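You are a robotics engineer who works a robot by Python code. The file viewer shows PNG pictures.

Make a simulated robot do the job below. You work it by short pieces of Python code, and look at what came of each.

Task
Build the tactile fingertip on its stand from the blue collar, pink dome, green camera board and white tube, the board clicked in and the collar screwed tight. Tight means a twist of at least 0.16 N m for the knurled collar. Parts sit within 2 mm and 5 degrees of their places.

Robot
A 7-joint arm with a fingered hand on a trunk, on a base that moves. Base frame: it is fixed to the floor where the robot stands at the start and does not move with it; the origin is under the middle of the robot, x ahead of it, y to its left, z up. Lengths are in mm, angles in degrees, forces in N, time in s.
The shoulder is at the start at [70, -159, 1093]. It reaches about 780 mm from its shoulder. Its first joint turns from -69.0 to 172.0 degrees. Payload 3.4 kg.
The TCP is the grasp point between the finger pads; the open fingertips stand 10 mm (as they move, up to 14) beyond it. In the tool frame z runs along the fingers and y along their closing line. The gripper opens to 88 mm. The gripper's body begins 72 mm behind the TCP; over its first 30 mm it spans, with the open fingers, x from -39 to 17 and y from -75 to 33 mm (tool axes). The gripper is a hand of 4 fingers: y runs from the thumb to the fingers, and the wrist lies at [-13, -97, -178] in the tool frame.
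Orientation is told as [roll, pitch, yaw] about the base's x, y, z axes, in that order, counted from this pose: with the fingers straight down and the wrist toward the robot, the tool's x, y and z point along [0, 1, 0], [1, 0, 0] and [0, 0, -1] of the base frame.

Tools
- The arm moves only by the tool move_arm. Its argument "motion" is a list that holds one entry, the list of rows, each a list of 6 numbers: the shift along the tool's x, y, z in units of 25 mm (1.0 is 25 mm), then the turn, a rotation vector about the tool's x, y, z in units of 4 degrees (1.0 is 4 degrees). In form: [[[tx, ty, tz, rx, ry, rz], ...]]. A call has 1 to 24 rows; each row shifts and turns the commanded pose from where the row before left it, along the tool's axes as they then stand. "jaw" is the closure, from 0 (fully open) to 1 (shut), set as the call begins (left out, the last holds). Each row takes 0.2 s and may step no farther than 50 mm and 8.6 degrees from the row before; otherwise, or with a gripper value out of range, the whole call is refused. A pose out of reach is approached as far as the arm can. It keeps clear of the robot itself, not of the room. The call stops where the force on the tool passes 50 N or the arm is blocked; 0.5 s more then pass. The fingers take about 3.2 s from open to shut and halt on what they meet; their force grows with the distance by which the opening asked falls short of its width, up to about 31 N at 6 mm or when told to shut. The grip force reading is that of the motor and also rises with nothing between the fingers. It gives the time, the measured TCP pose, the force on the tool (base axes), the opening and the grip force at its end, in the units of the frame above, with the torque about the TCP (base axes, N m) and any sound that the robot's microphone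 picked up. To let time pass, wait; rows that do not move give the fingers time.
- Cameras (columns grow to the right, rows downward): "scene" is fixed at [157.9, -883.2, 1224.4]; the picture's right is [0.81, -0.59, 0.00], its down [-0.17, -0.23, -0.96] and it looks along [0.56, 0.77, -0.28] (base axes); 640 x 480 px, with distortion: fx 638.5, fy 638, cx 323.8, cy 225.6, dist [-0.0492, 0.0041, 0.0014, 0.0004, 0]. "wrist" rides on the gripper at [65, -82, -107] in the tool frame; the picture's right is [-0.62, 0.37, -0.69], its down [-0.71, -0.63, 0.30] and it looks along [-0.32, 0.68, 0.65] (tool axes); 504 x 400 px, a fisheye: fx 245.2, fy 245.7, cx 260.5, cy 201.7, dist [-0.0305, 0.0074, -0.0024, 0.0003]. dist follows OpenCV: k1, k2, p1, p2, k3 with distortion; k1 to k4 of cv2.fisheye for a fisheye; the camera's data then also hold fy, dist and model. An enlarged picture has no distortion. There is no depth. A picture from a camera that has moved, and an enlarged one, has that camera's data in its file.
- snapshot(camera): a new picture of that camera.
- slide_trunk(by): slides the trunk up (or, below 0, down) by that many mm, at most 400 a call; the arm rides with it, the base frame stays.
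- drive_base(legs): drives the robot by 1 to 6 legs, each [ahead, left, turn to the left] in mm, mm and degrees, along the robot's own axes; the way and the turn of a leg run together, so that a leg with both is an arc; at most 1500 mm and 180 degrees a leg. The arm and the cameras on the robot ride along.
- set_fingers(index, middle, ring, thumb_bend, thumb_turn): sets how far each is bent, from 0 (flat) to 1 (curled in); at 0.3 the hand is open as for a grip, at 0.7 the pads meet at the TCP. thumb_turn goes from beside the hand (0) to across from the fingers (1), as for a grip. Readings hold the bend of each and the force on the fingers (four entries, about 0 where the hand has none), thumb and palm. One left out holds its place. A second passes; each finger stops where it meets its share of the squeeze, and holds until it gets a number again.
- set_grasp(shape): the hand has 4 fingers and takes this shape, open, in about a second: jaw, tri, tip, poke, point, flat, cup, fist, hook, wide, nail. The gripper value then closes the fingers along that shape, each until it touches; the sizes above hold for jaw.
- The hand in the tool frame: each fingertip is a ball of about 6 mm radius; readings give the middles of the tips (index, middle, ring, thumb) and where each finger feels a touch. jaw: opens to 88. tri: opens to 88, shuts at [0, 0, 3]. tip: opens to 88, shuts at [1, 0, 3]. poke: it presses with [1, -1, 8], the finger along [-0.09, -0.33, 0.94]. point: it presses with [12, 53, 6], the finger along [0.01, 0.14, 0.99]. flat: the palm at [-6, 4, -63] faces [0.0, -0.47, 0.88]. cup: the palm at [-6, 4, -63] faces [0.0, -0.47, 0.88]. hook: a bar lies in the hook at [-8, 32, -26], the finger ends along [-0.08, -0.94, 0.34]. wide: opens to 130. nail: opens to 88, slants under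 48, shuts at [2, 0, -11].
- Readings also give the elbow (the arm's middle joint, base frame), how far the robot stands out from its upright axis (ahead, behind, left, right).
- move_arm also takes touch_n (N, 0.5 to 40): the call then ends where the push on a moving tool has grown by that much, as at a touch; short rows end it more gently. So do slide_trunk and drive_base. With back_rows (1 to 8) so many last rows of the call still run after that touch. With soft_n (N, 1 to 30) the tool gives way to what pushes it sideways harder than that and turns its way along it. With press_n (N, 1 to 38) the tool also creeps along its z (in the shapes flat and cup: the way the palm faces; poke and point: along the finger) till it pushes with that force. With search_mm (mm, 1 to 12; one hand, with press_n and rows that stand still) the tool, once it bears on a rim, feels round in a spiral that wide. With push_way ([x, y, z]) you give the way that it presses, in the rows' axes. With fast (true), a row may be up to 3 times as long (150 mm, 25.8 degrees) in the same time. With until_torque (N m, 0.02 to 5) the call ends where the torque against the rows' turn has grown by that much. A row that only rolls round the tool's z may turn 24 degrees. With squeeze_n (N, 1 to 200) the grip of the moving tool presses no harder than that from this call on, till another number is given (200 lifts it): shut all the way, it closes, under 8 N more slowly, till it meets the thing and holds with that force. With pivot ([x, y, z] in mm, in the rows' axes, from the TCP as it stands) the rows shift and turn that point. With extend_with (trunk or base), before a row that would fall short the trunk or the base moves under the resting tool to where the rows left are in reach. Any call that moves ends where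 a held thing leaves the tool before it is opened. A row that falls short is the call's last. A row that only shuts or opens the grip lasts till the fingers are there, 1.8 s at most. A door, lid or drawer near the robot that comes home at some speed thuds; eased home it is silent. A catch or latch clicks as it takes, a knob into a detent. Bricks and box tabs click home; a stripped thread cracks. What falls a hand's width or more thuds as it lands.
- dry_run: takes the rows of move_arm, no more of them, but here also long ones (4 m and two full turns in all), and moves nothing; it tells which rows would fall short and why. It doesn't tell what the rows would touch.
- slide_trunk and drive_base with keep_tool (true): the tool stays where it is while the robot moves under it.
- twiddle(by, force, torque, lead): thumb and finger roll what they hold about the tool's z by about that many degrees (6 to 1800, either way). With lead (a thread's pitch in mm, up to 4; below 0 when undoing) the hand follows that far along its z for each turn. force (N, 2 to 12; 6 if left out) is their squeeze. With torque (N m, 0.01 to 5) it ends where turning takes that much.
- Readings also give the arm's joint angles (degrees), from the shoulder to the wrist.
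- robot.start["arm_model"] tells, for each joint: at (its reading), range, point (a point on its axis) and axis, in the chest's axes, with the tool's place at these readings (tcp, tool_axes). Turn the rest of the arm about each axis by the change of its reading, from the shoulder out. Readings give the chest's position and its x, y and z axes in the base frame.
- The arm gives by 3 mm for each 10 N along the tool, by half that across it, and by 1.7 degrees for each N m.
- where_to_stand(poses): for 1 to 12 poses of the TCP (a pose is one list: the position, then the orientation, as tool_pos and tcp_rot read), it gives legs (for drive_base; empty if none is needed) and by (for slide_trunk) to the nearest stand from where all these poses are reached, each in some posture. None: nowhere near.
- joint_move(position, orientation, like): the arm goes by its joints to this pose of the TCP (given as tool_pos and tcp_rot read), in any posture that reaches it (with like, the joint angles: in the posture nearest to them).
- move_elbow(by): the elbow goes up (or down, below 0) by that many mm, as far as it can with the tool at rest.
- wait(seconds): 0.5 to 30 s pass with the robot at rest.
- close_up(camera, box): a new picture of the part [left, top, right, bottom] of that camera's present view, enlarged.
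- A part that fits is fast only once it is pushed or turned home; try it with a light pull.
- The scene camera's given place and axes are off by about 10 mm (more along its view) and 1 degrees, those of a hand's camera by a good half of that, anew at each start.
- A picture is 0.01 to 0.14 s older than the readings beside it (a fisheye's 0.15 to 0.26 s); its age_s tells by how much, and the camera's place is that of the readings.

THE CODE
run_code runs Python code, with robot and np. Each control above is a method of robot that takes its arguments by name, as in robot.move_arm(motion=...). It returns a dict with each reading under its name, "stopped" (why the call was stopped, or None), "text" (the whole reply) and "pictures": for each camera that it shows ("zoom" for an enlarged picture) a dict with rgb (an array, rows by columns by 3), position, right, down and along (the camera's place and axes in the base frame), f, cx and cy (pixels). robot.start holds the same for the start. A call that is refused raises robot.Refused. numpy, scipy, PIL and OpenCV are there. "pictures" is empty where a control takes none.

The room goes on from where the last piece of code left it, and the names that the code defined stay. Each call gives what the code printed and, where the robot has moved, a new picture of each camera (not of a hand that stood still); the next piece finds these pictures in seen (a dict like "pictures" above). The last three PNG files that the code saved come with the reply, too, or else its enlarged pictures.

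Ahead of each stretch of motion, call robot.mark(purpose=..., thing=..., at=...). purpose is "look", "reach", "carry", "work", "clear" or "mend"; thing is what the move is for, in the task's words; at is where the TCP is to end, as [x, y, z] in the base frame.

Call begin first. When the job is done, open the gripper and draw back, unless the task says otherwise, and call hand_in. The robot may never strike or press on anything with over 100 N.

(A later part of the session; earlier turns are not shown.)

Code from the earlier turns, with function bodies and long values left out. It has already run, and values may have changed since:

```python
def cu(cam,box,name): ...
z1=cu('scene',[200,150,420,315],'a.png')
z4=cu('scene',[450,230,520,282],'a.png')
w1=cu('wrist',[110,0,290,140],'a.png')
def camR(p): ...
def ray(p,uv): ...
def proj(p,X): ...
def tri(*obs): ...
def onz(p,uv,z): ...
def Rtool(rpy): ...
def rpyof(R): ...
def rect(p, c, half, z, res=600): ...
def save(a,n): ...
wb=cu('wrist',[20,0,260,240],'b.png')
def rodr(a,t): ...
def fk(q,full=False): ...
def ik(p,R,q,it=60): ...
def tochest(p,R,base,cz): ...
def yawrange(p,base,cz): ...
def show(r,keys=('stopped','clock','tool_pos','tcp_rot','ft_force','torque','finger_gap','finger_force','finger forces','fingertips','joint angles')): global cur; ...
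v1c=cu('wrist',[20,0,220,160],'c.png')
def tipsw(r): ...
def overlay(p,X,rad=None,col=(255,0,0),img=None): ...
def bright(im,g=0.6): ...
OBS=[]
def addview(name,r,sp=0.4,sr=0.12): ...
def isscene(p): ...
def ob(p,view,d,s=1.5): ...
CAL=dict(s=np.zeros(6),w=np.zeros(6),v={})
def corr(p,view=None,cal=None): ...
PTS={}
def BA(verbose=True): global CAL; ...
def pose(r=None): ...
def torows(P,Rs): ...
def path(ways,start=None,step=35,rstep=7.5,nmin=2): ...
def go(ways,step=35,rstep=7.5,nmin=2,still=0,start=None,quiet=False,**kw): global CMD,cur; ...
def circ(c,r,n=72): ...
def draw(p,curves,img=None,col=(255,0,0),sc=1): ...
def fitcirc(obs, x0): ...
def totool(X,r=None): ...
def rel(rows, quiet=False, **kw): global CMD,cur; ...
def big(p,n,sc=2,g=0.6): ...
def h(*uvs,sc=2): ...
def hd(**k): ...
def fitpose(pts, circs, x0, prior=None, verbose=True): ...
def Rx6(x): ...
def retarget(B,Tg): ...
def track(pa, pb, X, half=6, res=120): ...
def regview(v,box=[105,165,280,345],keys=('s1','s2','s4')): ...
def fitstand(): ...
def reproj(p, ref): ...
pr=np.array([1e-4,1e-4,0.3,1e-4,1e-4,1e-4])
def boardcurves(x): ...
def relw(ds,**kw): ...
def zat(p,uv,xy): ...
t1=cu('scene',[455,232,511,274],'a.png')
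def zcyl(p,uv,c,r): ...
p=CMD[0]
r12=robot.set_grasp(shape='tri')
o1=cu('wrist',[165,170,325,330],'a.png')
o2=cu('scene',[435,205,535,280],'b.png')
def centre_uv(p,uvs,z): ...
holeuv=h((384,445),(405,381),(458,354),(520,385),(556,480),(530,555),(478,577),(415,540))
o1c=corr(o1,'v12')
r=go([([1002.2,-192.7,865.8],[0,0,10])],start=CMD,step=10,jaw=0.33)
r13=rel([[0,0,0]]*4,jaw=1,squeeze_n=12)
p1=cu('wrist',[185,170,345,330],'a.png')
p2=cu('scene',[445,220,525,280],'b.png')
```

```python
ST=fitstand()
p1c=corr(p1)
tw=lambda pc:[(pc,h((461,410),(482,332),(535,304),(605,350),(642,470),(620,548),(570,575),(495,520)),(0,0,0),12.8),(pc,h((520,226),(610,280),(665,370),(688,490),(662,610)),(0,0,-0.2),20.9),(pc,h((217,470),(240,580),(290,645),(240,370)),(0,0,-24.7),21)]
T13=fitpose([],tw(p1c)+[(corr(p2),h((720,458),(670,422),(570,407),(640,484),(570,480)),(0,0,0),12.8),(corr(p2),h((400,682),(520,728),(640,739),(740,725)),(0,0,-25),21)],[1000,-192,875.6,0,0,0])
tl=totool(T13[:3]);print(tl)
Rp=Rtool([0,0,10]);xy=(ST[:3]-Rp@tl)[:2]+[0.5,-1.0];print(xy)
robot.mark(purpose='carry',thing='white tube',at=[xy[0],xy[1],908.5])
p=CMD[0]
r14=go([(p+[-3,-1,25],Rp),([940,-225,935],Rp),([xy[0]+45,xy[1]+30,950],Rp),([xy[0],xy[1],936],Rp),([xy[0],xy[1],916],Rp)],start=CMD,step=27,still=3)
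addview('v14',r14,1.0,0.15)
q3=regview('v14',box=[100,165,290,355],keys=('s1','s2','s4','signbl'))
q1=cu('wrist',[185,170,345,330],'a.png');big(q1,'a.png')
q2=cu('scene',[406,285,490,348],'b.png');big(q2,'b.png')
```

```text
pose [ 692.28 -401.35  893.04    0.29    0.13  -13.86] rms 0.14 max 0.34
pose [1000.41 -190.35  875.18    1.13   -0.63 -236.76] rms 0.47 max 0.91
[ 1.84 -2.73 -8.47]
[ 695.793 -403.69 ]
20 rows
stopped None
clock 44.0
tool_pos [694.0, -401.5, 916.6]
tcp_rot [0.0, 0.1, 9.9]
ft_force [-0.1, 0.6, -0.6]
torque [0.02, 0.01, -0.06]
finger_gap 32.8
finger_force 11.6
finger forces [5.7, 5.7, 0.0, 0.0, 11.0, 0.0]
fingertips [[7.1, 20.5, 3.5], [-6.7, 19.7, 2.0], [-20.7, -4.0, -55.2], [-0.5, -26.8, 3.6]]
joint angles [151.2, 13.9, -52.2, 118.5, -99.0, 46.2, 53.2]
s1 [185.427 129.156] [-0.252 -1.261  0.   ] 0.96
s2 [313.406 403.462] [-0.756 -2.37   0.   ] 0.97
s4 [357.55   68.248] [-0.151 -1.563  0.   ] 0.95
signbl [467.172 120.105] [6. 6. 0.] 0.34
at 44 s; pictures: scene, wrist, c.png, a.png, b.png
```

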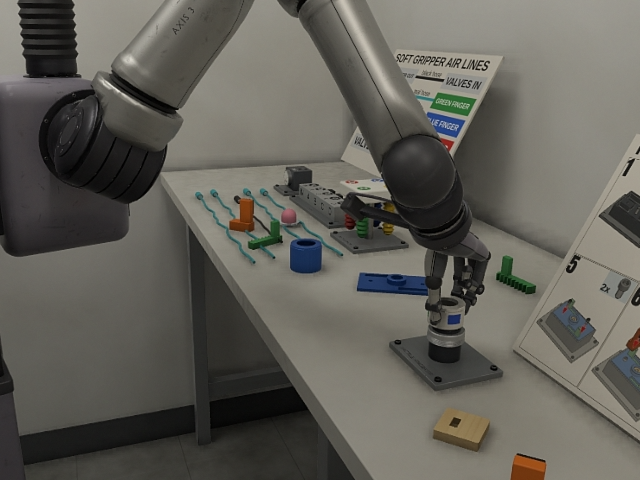

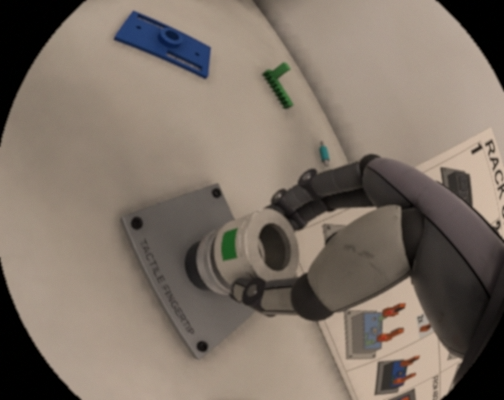

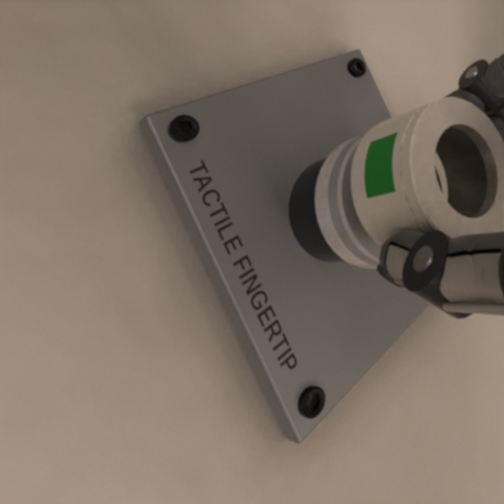

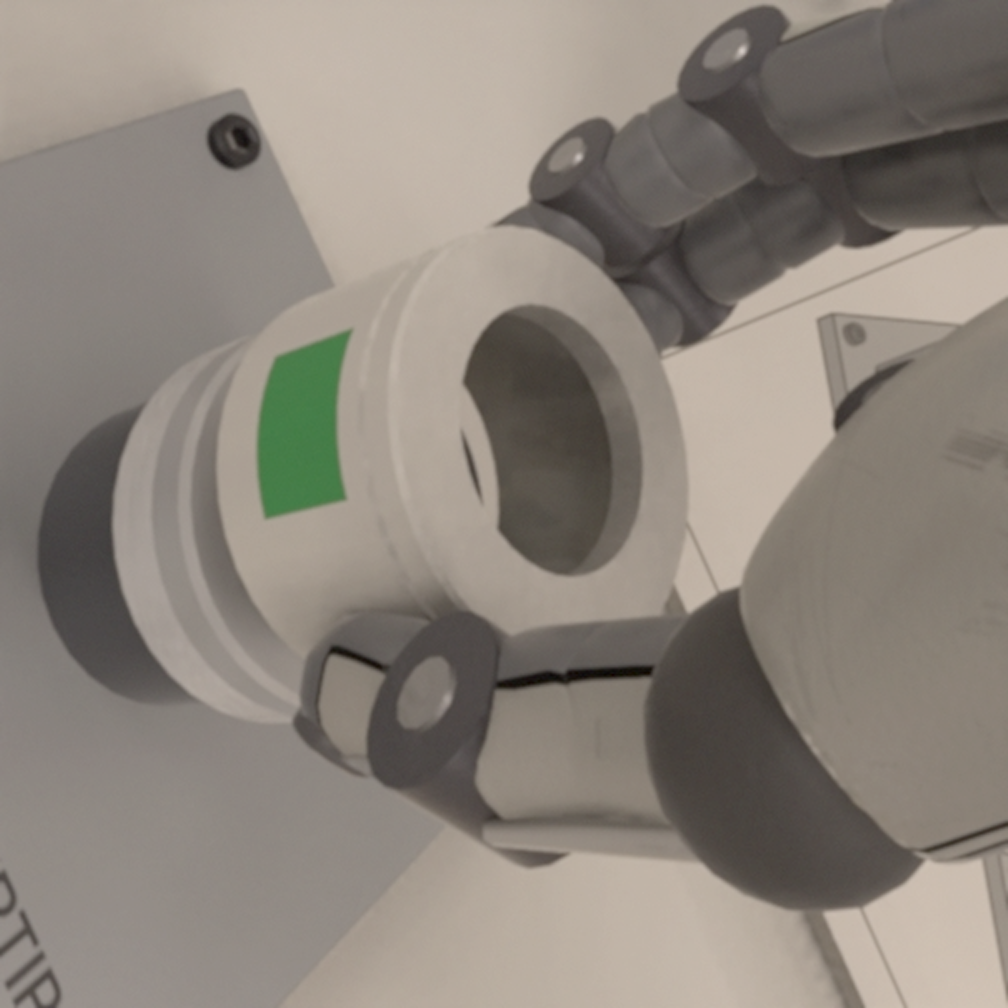

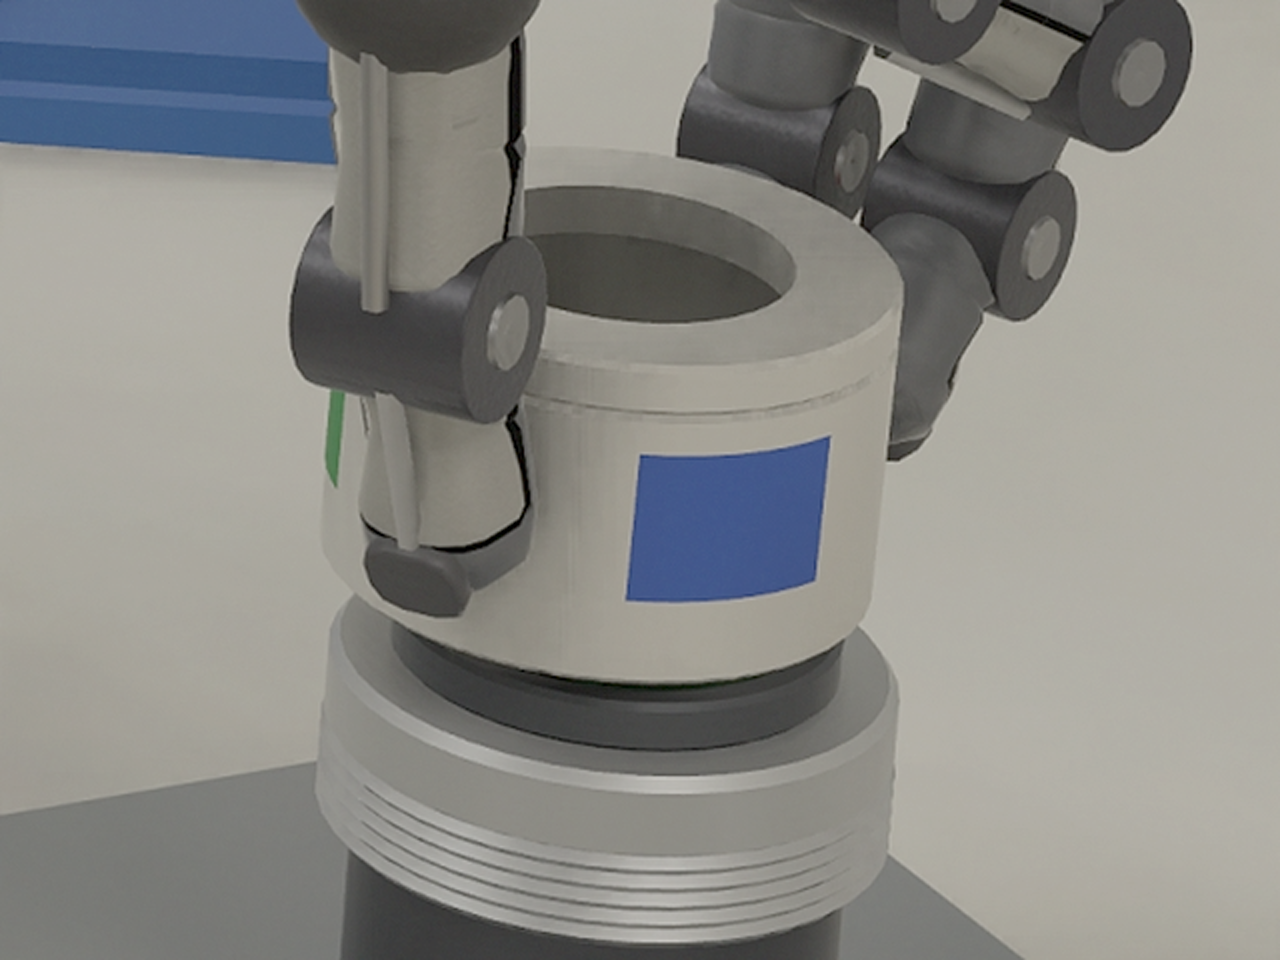

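```python
BA(False);ST=fitstand();print(CAL['v']['v14'])
q1c=corr(q1,'v14');q2c=corr(q2)
ts=[(q2c,h((530,190),(600,186),(700,200),(770,232),(796,268),(750,311),(660,323),(560,313)),(0,0,0),12.8),(q2c,h((600,147),(750,170),(860,222),(903,290)),(0,0,-0.2),20.9),(q2c,h((335,577),(420,638),(520,670),(650,684),(780,668),(850,632)),(0,0,-24.9),20.9)]
T14=fitpose([],tw(q1c)+ts,[692,-400,925,0,0,0]);fitpose([],tw(q1c),T14,pr);fitpose([],ts,T14,pr)
print(totool(T14[:3]))
def tubecurves(x):
    R=Rx6(x);return [c@R.T+x[:3] for c in [circ((0,0,0),12.8),circ((0,0,-0.2),20.9),circ((0,0,-24.8),21)]]
def standcurves(): return [circ(ST[:3]+[0,0,-1.1],22),circ(ST[:3]+[0,0,-0.2],17.1),circ(ST[:3]+[0,0,-13],22)]
save(draw(q2c,tubecurves(T14)+standcurves(),sc=2),'a.png');save(draw(q1c,tubecurves(T14)+standcurves(),sc=2),'b.png')
```

```text
pose [ 692.16 -401.64  893.18    0.27    0.14  -13.87] rms 0.14 max 0.33
[ 0.633  1.096 -1.087  0.02  -0.047  0.045]
pose [ 692.41 -399.7   925.58    1.04   -0.82 -537.69] rms 0.46 max 1.13
pose [ 691.69 -398.94  927.38    0.99    1.58 -552.86] rms 0.16 max 0.54
pose [ 687.76 -403.16  927.8     0.38   -1.38 -586.08] rms 0.26 max 0.67
[ 2.05 -1.27 -8.97]
at 44 s; pictures: a.png, b.png
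```

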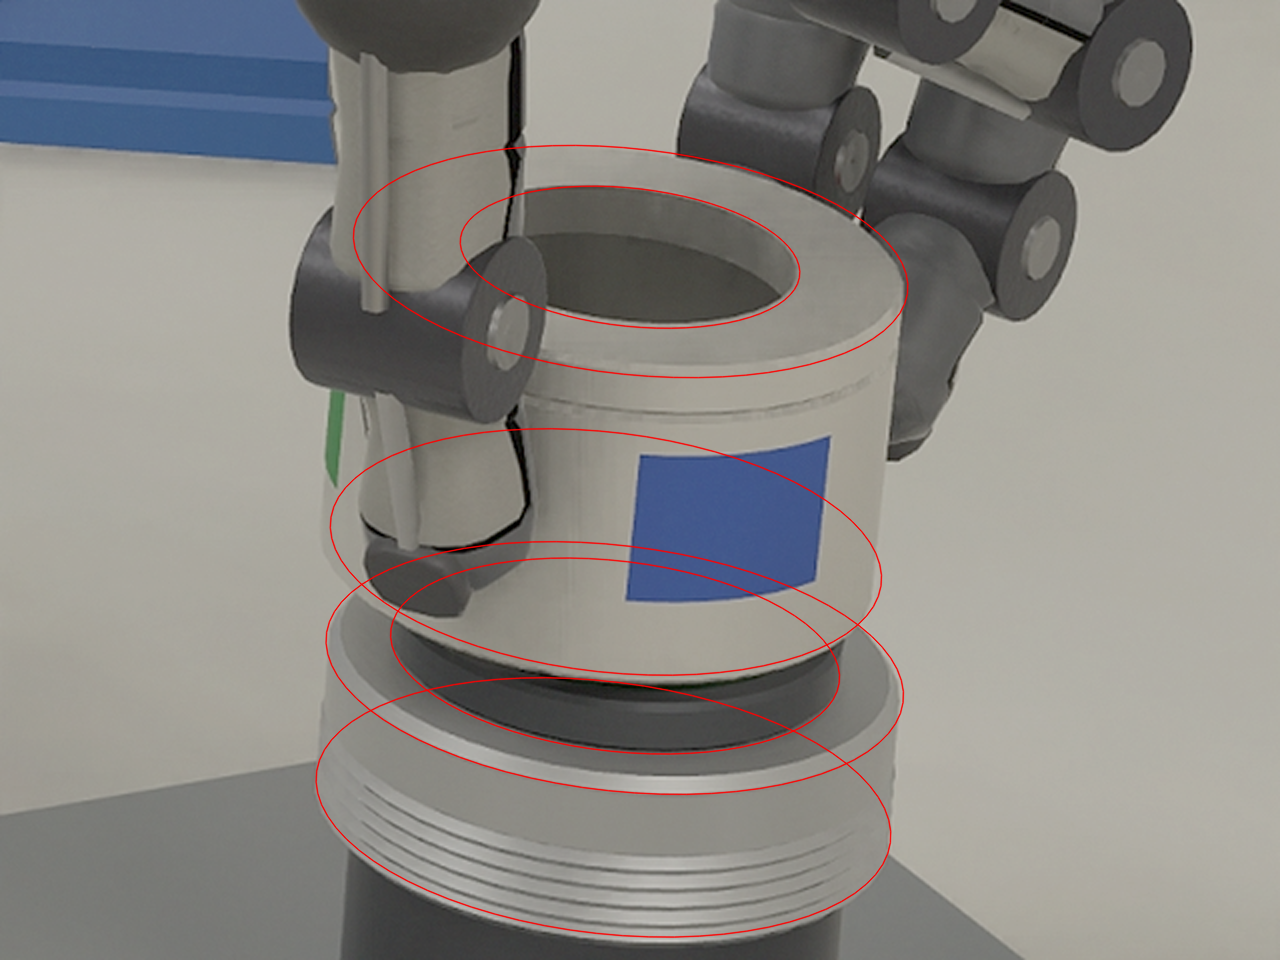

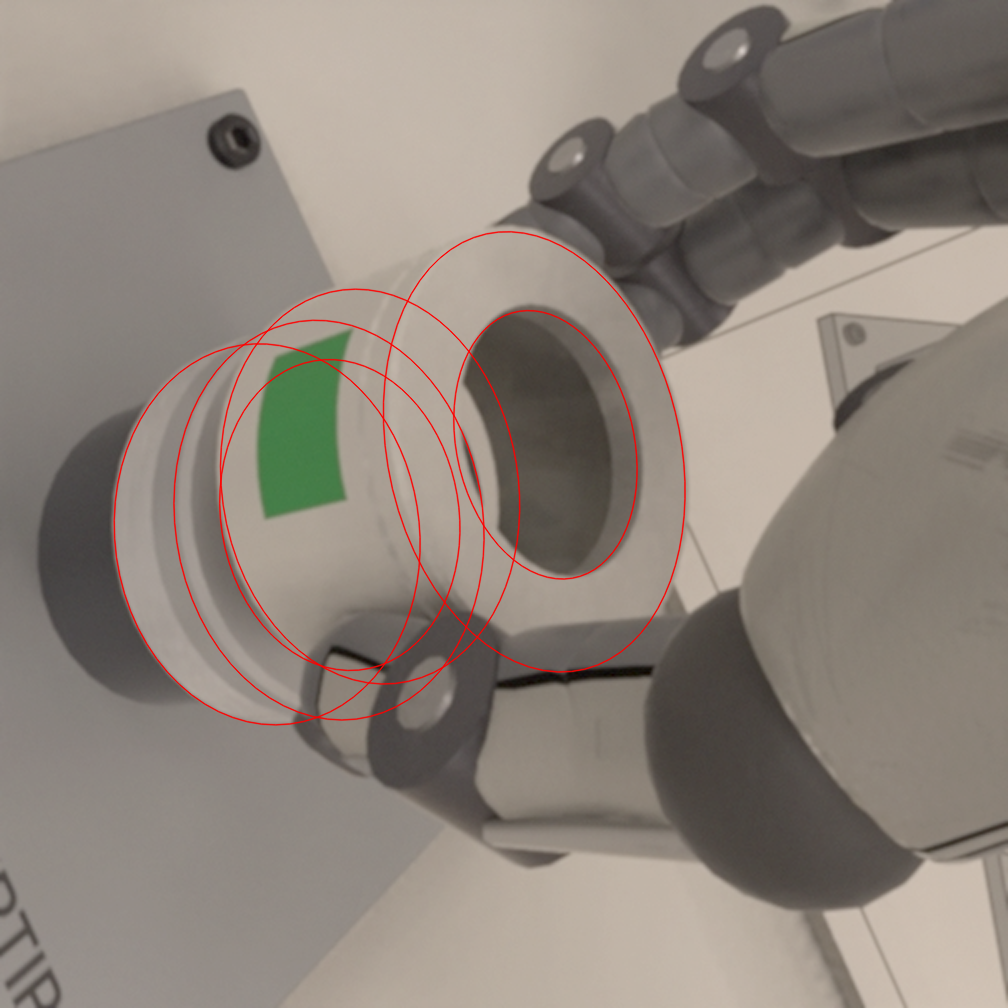

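```python
pr0=np.array([1e-4]*5+[1])
for H in (25.5,26,26.5):
    cc=[(a,b,(0,0,-H+0.2) if c[2]<-10 else c,d) for a,b,c,d in tw(q1c)+ts]
    x=fitpose([],cc,[692,-400,925,0,0,0],pr0);print(H,'bottom',x[:3]+Rx6(x)@[0,0,-H])
    if H==26: T14=x
def tubecurves(x):
    R=Rx6(x);return [c@R.T+x[:3] for c in [circ((0,0,0),12.8),circ((0,0,-0.2),20.9),circ((0,0,-25.8),21)]]
save(draw(q2c,tubecurves(T14)+standcurves(),sc=2),'a.png')
```

```text
pose [ 692.51 -399.67  925.66    0.81   -0.58   -0.  ] rms 0.38 max 1.0
25.5 bottom [ 692.767 -399.309  900.168]
pose [ 692.59 -399.62  925.78    0.56   -0.27    0.  ] rms 0.31 max 0.79
26 bottom [ 692.718 -399.367  899.784]
pose [ 692.68 -399.57  925.9     0.32    0.02    0.  ] rms 0.3 max 0.61
26.5 bottom [ 692.667 -399.426  899.401]
at 44 s; pictures: a.png
```

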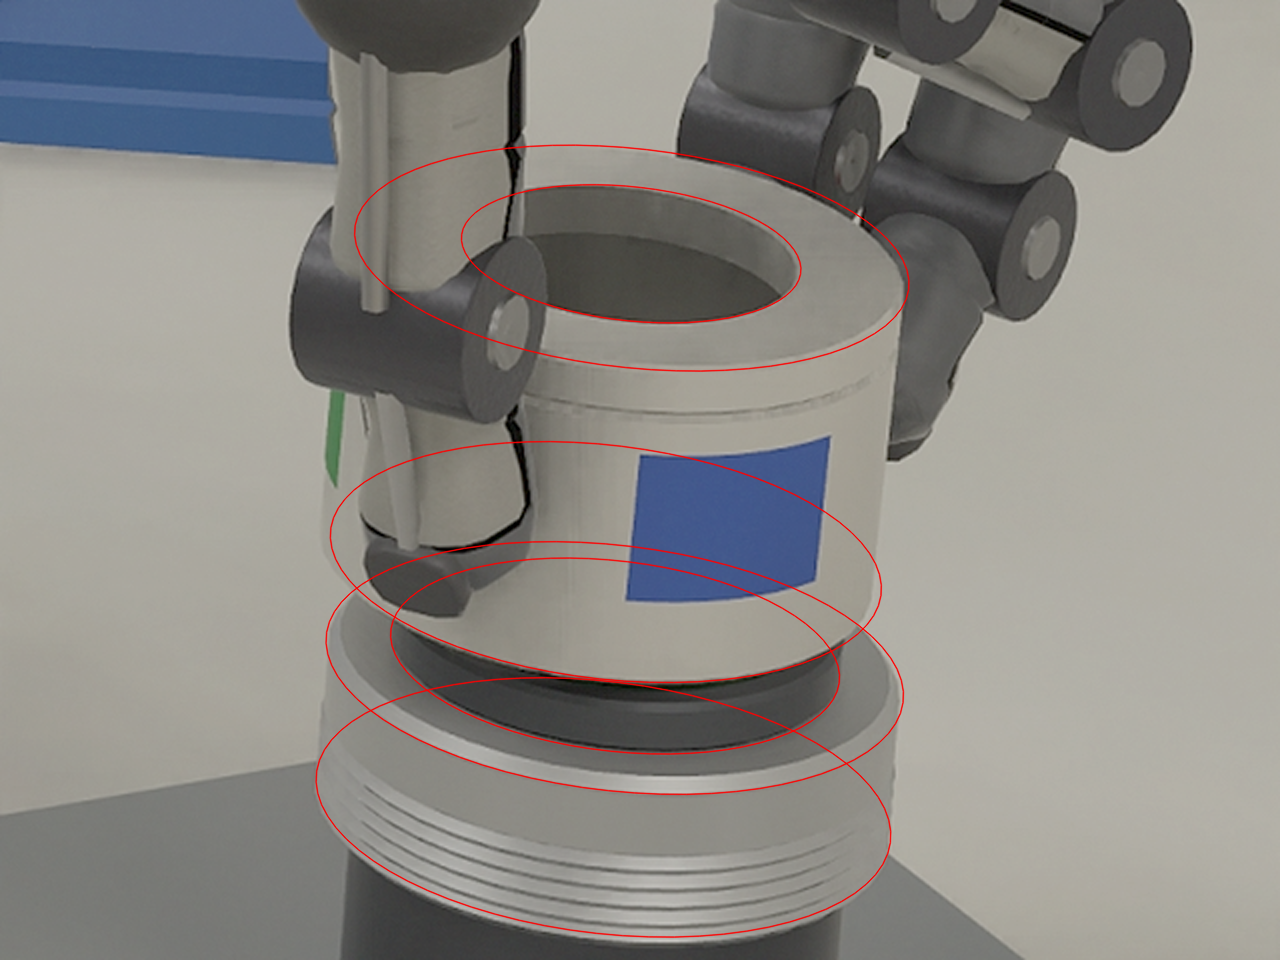

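```python
r15=relw([[-0.05,-1.5,-0.4],[-0.05,-1.1,-0.6]]+[[0,0,-1.0]]*8+[[0,0,0]]*3,touch_n=5)
s1=cu('wrist',[185,170,345,330],'a.png');big(s1,'a.png')
s2=cu('scene',[406,285,490,348],'b.png');save(draw(corr(s2),tubecurves(np.r_[ST[:3]+[0,0,25.8],0,0,0]),sc=2),'b.png')
```

```text
stopped None
clock 46.8
tool_pos [695.6, -404.8, 909.4]
tcp_rot [0.0, 0.0, 9.9]
ft_force [2.1, 2.3, 2.1]
torque [0.03, -0.03, -0.02]
finger_gap 32.8
finger_force 11.7
finger forces [6.6, 5.8, 0.0, 0.0, 10.3, 0.0]
fingertips [[7.1, 20.5, 3.5], [-6.7, 19.7, 2.0], [-20.7, -4.0, -55.2], [1.0, -27.6, 3.6]]
joint angles [150.4, 15.4, -52.1, 117.7, -98.4, 46.0, 52.0]
cmd [ 695.7 -406.3  907. ] [ 0.  0. 10.]
  >> mean force: [0.84, 2.0, 2.27]
  >> touch: [[6.8, 16.7, 3.5], [-5.7, 17.2, 3.5], -, [1.5, -24.3, 2.8]]
  >> joints allow a turn about the tool's z of: [260.0, -290.0]
at 47 s; pictures: scene, wrist, a.png, b.png
```

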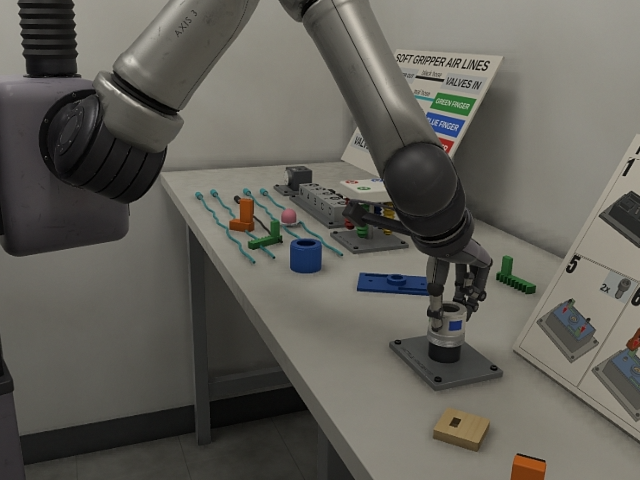

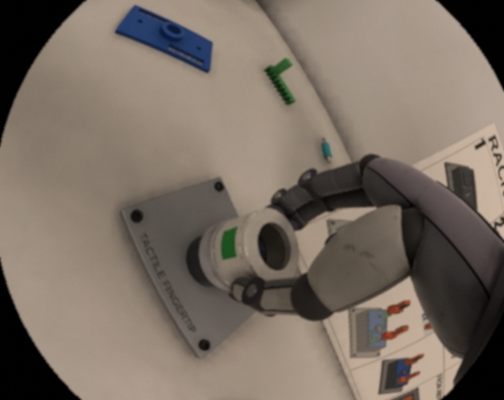

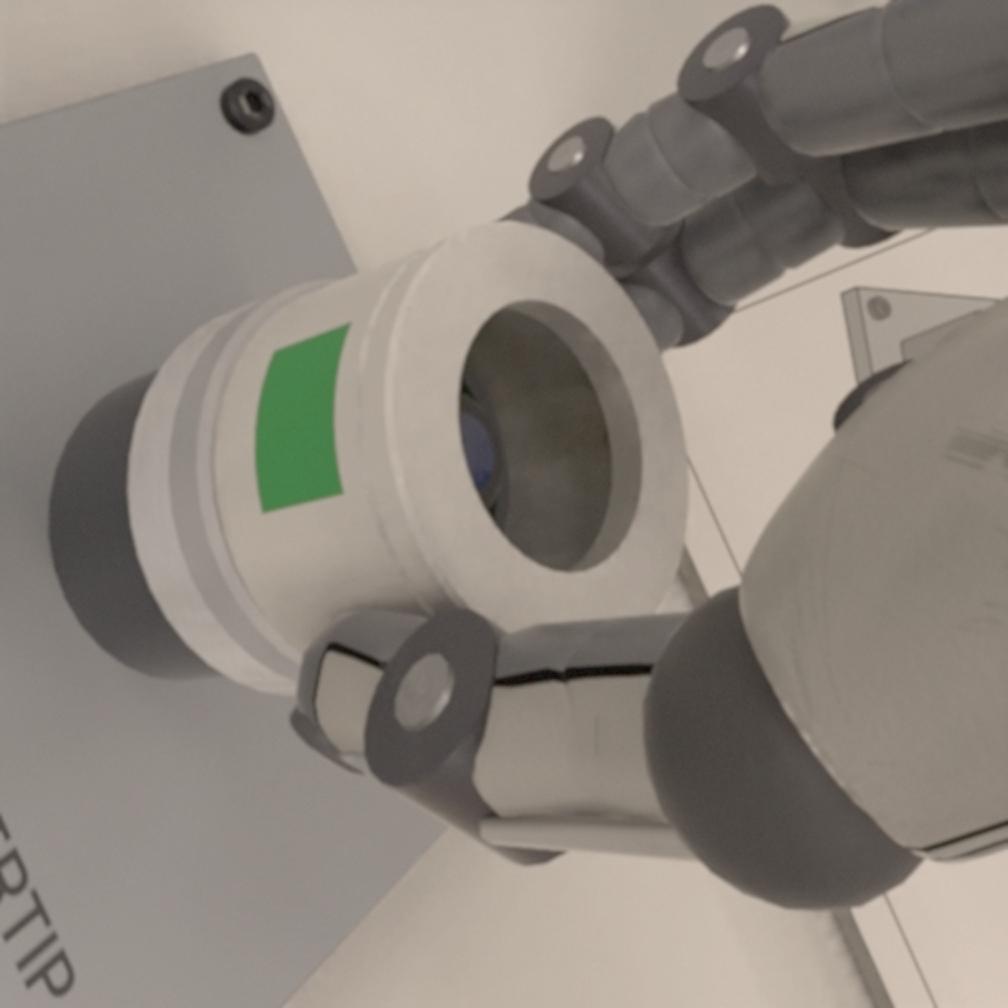

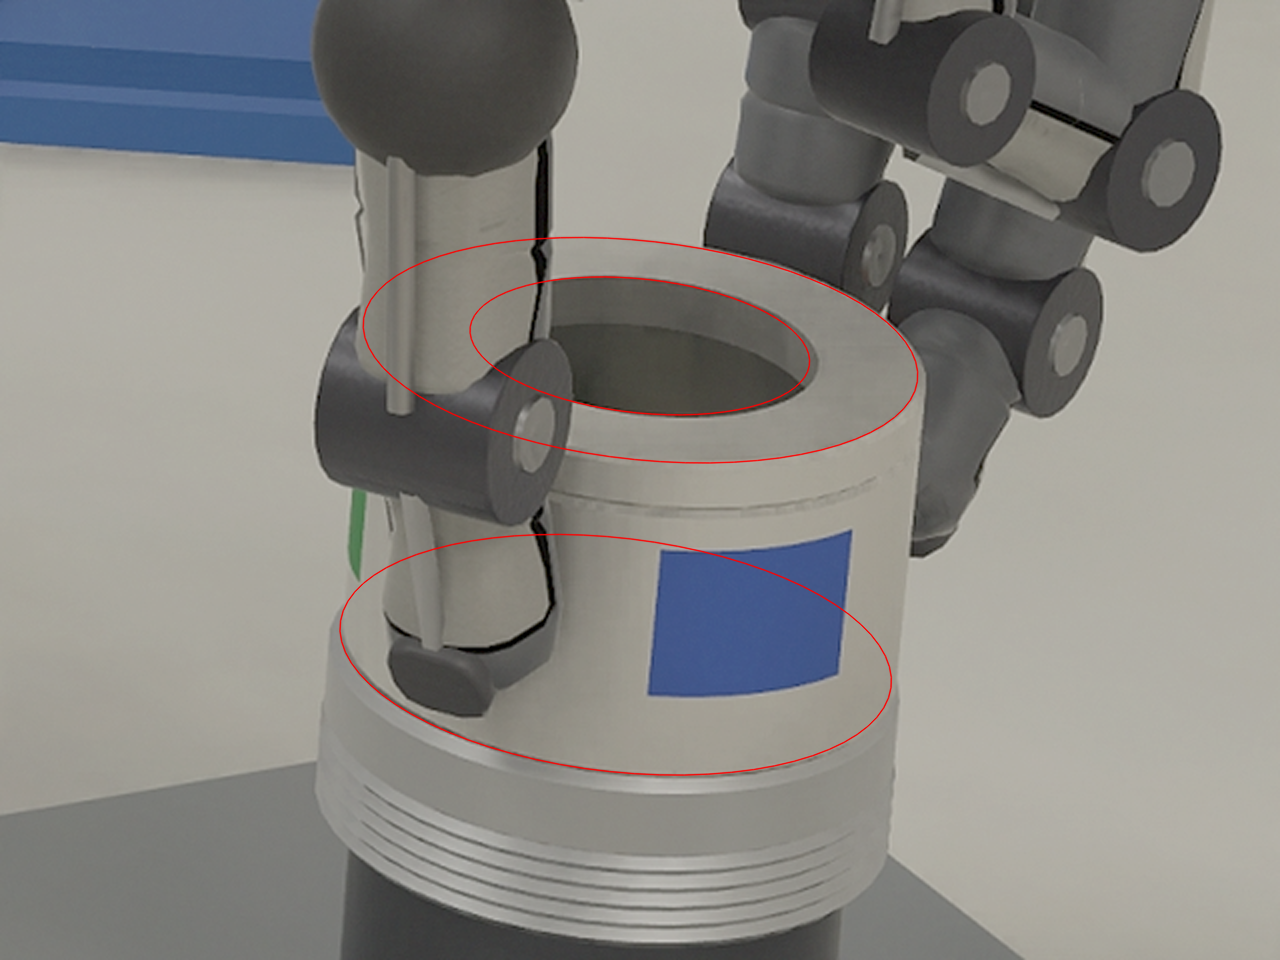

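```python
d1=cu('scene',[261,197,317,239],'a.png');big(d1,'a.png')
z1c=corr(z1);wbc=corr(wb,'v0');w1c=corr(w1,'v0');v1cc=corr(v1c,'v1')
print('dome',tri((z1c,(259,190)),(wbc,(287,137))))
print('green post top',tri((z1c,(218,206)),(w1c,(113,12))))
print('orange top',tri((z1c,(136,143)),(wbc,(237,73))))
print('soft top: red',tri((z1c,(440,93)),(w1c,(274,40)),(v1cc,(236,98))),'green',tri((z1c,(476,112)),(w1c,(300,86)),(v1cc,(272,157))))
print('valve corner',onz(z1c,(375,230),851),onz(z1c,(260,143),851))
print('green rack ends',onz(z1c,(148,290),851),onz(z1c,(240,266),851))
p0,Rr=CMD
for yg in (10,30,50,76):
    P=[p0,p0+[0,0,40],np.array([820,140,915.]),np.array([820,140,872.]),np.array([820,140,940.]),p0+[0,0,60]]
    Rs=[Rr,Rr]+[Rtool([0,0,y]) for y in (yg,yg,yg,10)]
    print(yg,robot.dry_run(motion=[torows(P,Rs)])['text'].split('\n')[:-1])
```

```text
dome (array([840.4, 173. , 869.9]), [1.0, 1.0])
green post top (array([761.3,  96.7, 890.1]), [1.4, 1.4])
orange top (array([754.3, 190.6, 911.1]), [1.0, 1.0])
soft top: red (array([889.8,  35.1, 960.1]), [1.7, 0.9, 1.1]) green (array([877. , -16.2, 959.9]), [1.4, 1.9, 1.1])
valve corner [887.6 101.1 851. ] [948.3 341.4 851. ]
green rack ends [696.7  74.  851. ] [768.8  83.7 851. ]
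10 ["would fall short: row 2, 5 (row 2: the arm would meet the robot's body; short by 181.0 mm and 0.0 degrees; another posture of the arm reaches the last pose; with extend_with the robot looks for a place from which the rows are in reach)"]
30 ["would fall short: row 3 (row 3: the arm would meet the robot's body; short by 8.0 mm and 0.0 degrees; another posture of the arm reaches the last pose; with extend_with the robot looks for a place from which the rows are in reach)"]
50 ["would fall short: row 2 (row 2: the arm would meet the robot's body; short by 56.0 mm and 4.0 degrees; another posture of the arm reaches the last pose; with extend_with the robot looks for a place from which the rows are in reach)"]
76 ['every row is in reach']
at 47 s; pictures: scene, wrist, a.png
```

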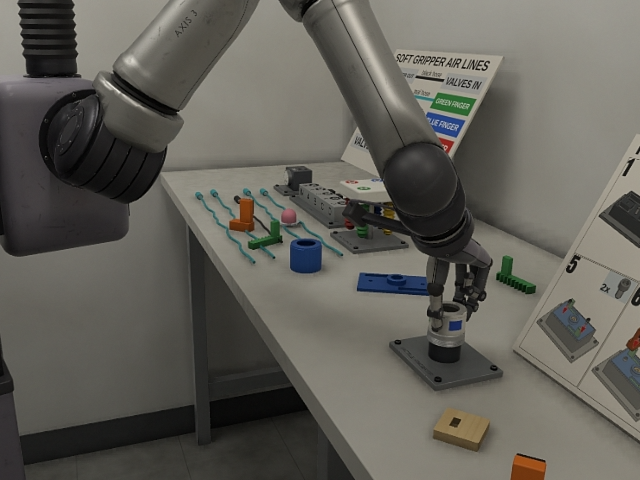

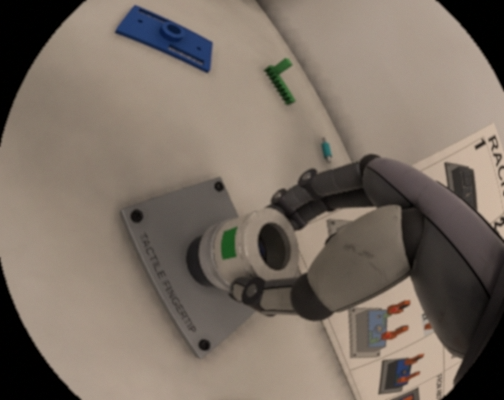

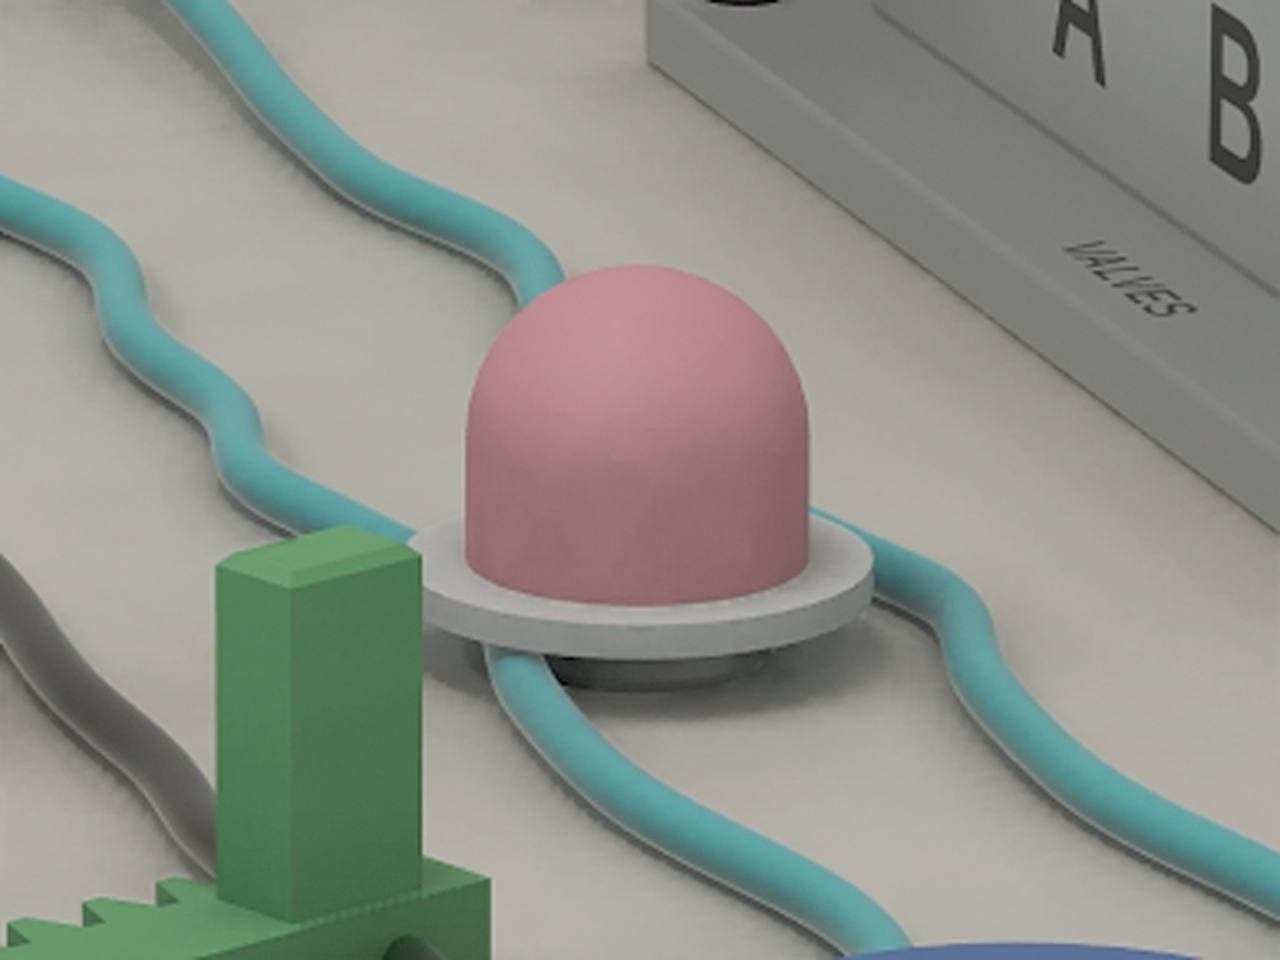

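```python
d1c=corr(d1)
for z in (857,859,861):
    a=fitcirc([(d1c,h((408,545),(440,594),(520,615),(640,625),(780,611),(860,579),(874,558),(840,523)))],[840,173,z,20]);print('flange',a,zat(d1c,h((637,436))[0],a[0][:2]),np.linalg.norm(zat(d1c,h((466,480))[0],a[0][:2])-zat(d1c,h((810,480))[0],a[0][:2])),zcyl(d1c,h((640,659))[0],a[0],a[0][3]),zcyl(d1c,h((640,692))[0],a[0],12))
p=CMD[0]
def ways_dome(yg): return [(p+[0,0,28],CMD[1]),([705,-330,958],[0,0,22]),([750,-20,960],[0,0,yg-10]),([820,145,935],[0,0,yg]),([836,167,912],[0,0,yg])]
for yg in (62,70,76):
    rows=path(ways_dome(yg),CMD,38,7)
    rows2=rows+torows([np.array([836,167,912.]),np.array([840,173,868.]),np.array([840,173,920.])],[Rtool([0,0,yg])]*3)
    print(yg,len(rows2),robot.dry_run(motion=[rows2])['text'].split('\n')[:-1])
```

```text
flange (array([838.41, 170.56, 857.  ,  20.73]), np.float64(0.18)) [838.29 170.64 868.07] 30.21250568886999 [827.4  152.99 853.87] [832.11 160.35 848.21]
flange (array([834.77, 164.86, 859.  ,  20.62]), np.float64(0.18)) [834.65 164.94 870.  ] 30.046074618824957 [823.82 147.38 855.88] [828.47 154.65 850.27]
flange (array([831.13, 159.15, 861.  ,  20.5 ]), np.float64(0.18)) [831.01 159.23 871.94] 29.879643572171396 [820.25 141.78 857.9 ] [824.83 148.94 852.34]
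62 20 ["would fall short: row 16 (row 16: the arm would meet the robot's body; short by 9.0 mm and 1.0 degrees; another posture of the arm reaches the last pose; with extend_with the robot looks for a place from which the rows are in reach)"]
70 20 ["would fall short: row 17 (row 17: the arm would meet the robot's body; short by 33.0 mm and 1.0 degrees; another posture of the arm reaches the last pose; with extend_with the robot looks for a place from which the rows are in reach)"]
76 20 ["would fall short: row 17 (row 17: the arm would meet the robot's body; short by 34.0 mm and 1.0 degrees; another posture of the arm reaches the last pose; with extend_with the robot looks for a place from which the rows are in reach)"]
at 47 s; pictures: scene, wrist
```

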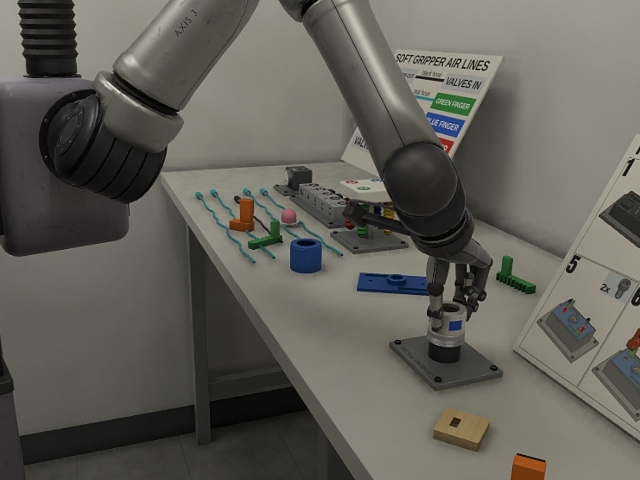

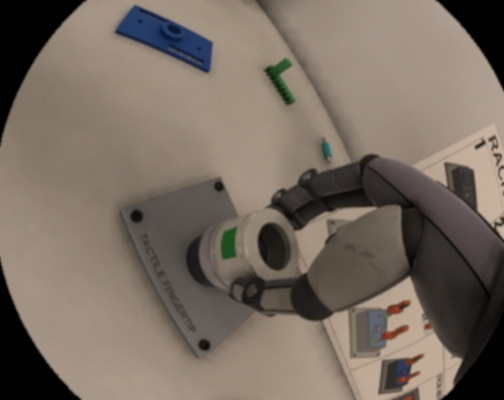

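```python
def dry(ways,start=None,step=40,rstep=10):
    rows=path(ways,start or CMD,step,rstep)
    t=robot.dry_run(motion=[rows])['text'].split('\n')[0]
    return len(rows),t[:150]
for yg,ym,xm in ((40,20,770),(50,25,770),(62,30,780),(76,45,780),(76,76,780),(90,60,780),(100,80,780)):
    print(yg,ym,dry([(p+[0,0,28],CMD[1]),([712,-330,958],[0,0,15]),([xm,-20,960],[0,0,ym]),([836,167,912],[0,0,yg]),([836,167,868],[0,0,yg])]))
print(robot.where_to_stand(poses=[[836,167,868,0,0,50],[836,167,920,0,0,50],[733,-45,880,0,0,40],[693,-402,920,0,0,60],[693,-402,920,0,0,-60]])['text'])
```

```text
40 20 (18, "would fall short: row 13, 14, 15, 16, 17, 18 (row 13: the arm would meet the robot's body; short by 22.0 mm and 2.0 degrees; another posture of the ar")
50 25 (18, "would fall short: row 14, 15, 16, 17, 18 (row 14: the arm would meet the robot's body; short by 32.0 mm and 3.0 degrees; another posture of the arm re")
62 30 (18, "would fall short: row 15 (row 15: the arm would meet the robot's body; short by 40.0 mm and 6.0 degrees; another posture of the arm reaches the last p")
76 45 (18, 'every row is in reach')
76 76 (18, 'every row is in reach')
90 60 (18, 'every row is in reach')
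100 80 (18, 'every row is in reach')
legs: []
by: 0.0
at 47 s; pictures: scene, wrist
```

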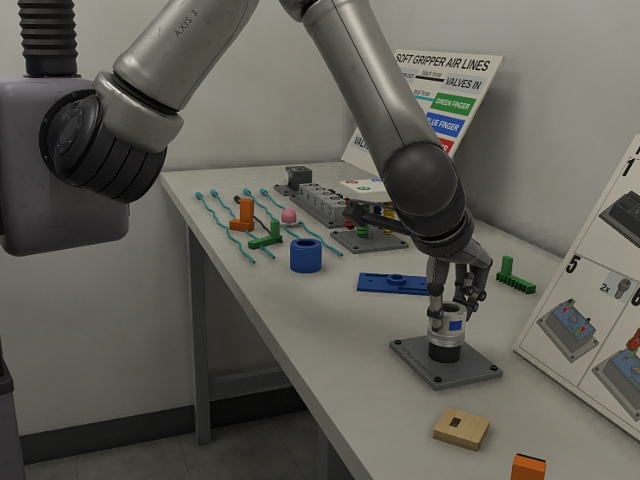

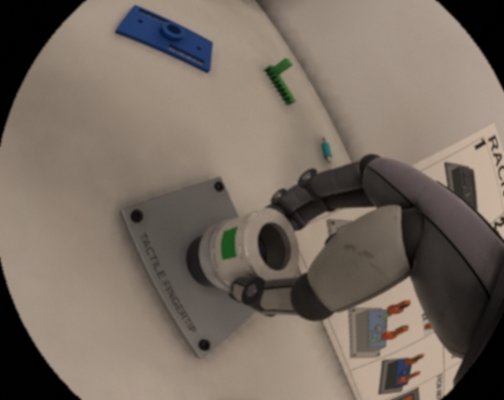

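```python
def ways_dome(p,yg=78): return [(p+[0,0,28],CMD[1]),([712,-330,962],[0,0,20]),([778,-20,975],[0,0,62]),([815,110,950],[0,0,yg-3]),([835,165,908],[0,0,yg])]
print(dry(ways_dome(CMD[0])+[([836,167,868],[0,0,78])],step=38,rstep=7.5))
t=dry(ways_dome(CMD[0]),step=38,rstep=7.5);print(t)
if t[1].startswith('every'):
    robot.mark(purpose='clear',thing='white tube',at=(CMD[0]+[0,0,30]).round(1).tolist())
    r=relw([[0.3,1.1,0],[0,0,0],[0,0,0],[0,0,0]],jaw=0.3)
    assert r['finger_gap']>54
    robot.mark(purpose='reach',thing='pink dome',at=[835,165,870])
    r16=go(ways_dome(CMD[0]),start=CMD,step=38,rstep=7.5,still=3)
    addview('v16',r16,1.0,0.15)
    u1=cu('wrist',[165,170,325,330],'a.png');big(u1,'a.png')
    u2=cu('scene',[250,175,330,235],'b.png');big(u2,'b.png')
    u3=cu('scene',[406,285,490,348],'c.png');save(draw(corr(u3),tubecurves(np.r_[ST[:3]+[0,0,25.8],0,0,0]),sc=2),'c.png')
```

```text
(19, 'every row is in reach')
(18, 'every row is in reach')
stopped None
clock 48.2
tool_pos [694.6, -404.7, 908.6]
tcp_rot [0.0, 0.1, 9.9]
ft_force [-0.7, 0.3, -0.8]
torque [-0.02, -0.01, 0.04]
finger_gap 62.7
finger_force 0.0
finger forces [0.1, 0.1, 0.1, 0.1, 0.0, 0.0]
fingertips [[8.5, 37.0, 2.9], [-6.7, 36.9, 3.8], [-21.1, -5.4, -47.2], [0.4, -37.3, 2.7]]
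joint angles [150.3, 15.5, -51.8, 117.9, -98.0, 45.8, 51.6]
cmd [ 696.  -405.2  907. ] [ 0.  0. 10.]
  >> mean force: [0.09, 0.2, 0.59]
  >> joints allow a turn about the tool's z of: [260.0, -290.0]
21 rows
stopped None
clock 53.3
tool_pos [835.5, 162.8, 907.7]
tcp_rot [0.2, 0.1, 77.9]
ft_force [0.1, -0.4, 1.0]
torque [-0.02, 0.0, -0.01]
finger_gap 62.8
finger_force 0.1
finger forces [0.0, 0.1, 0.0, 0.0, 0.1, 0.1]
fingertips [[8.5, 37.0, 2.9], [-6.7, 36.9, 3.8], [-20.8, -5.8, -46.6], [0.4, -37.3, 2.7]]
joint angles [129.4, -17.8, 22.1, 74.4, -140.4, 35.7, 99.1]
at 53 s; pictures: scene, wrist, a.png, b.png, c.png
```

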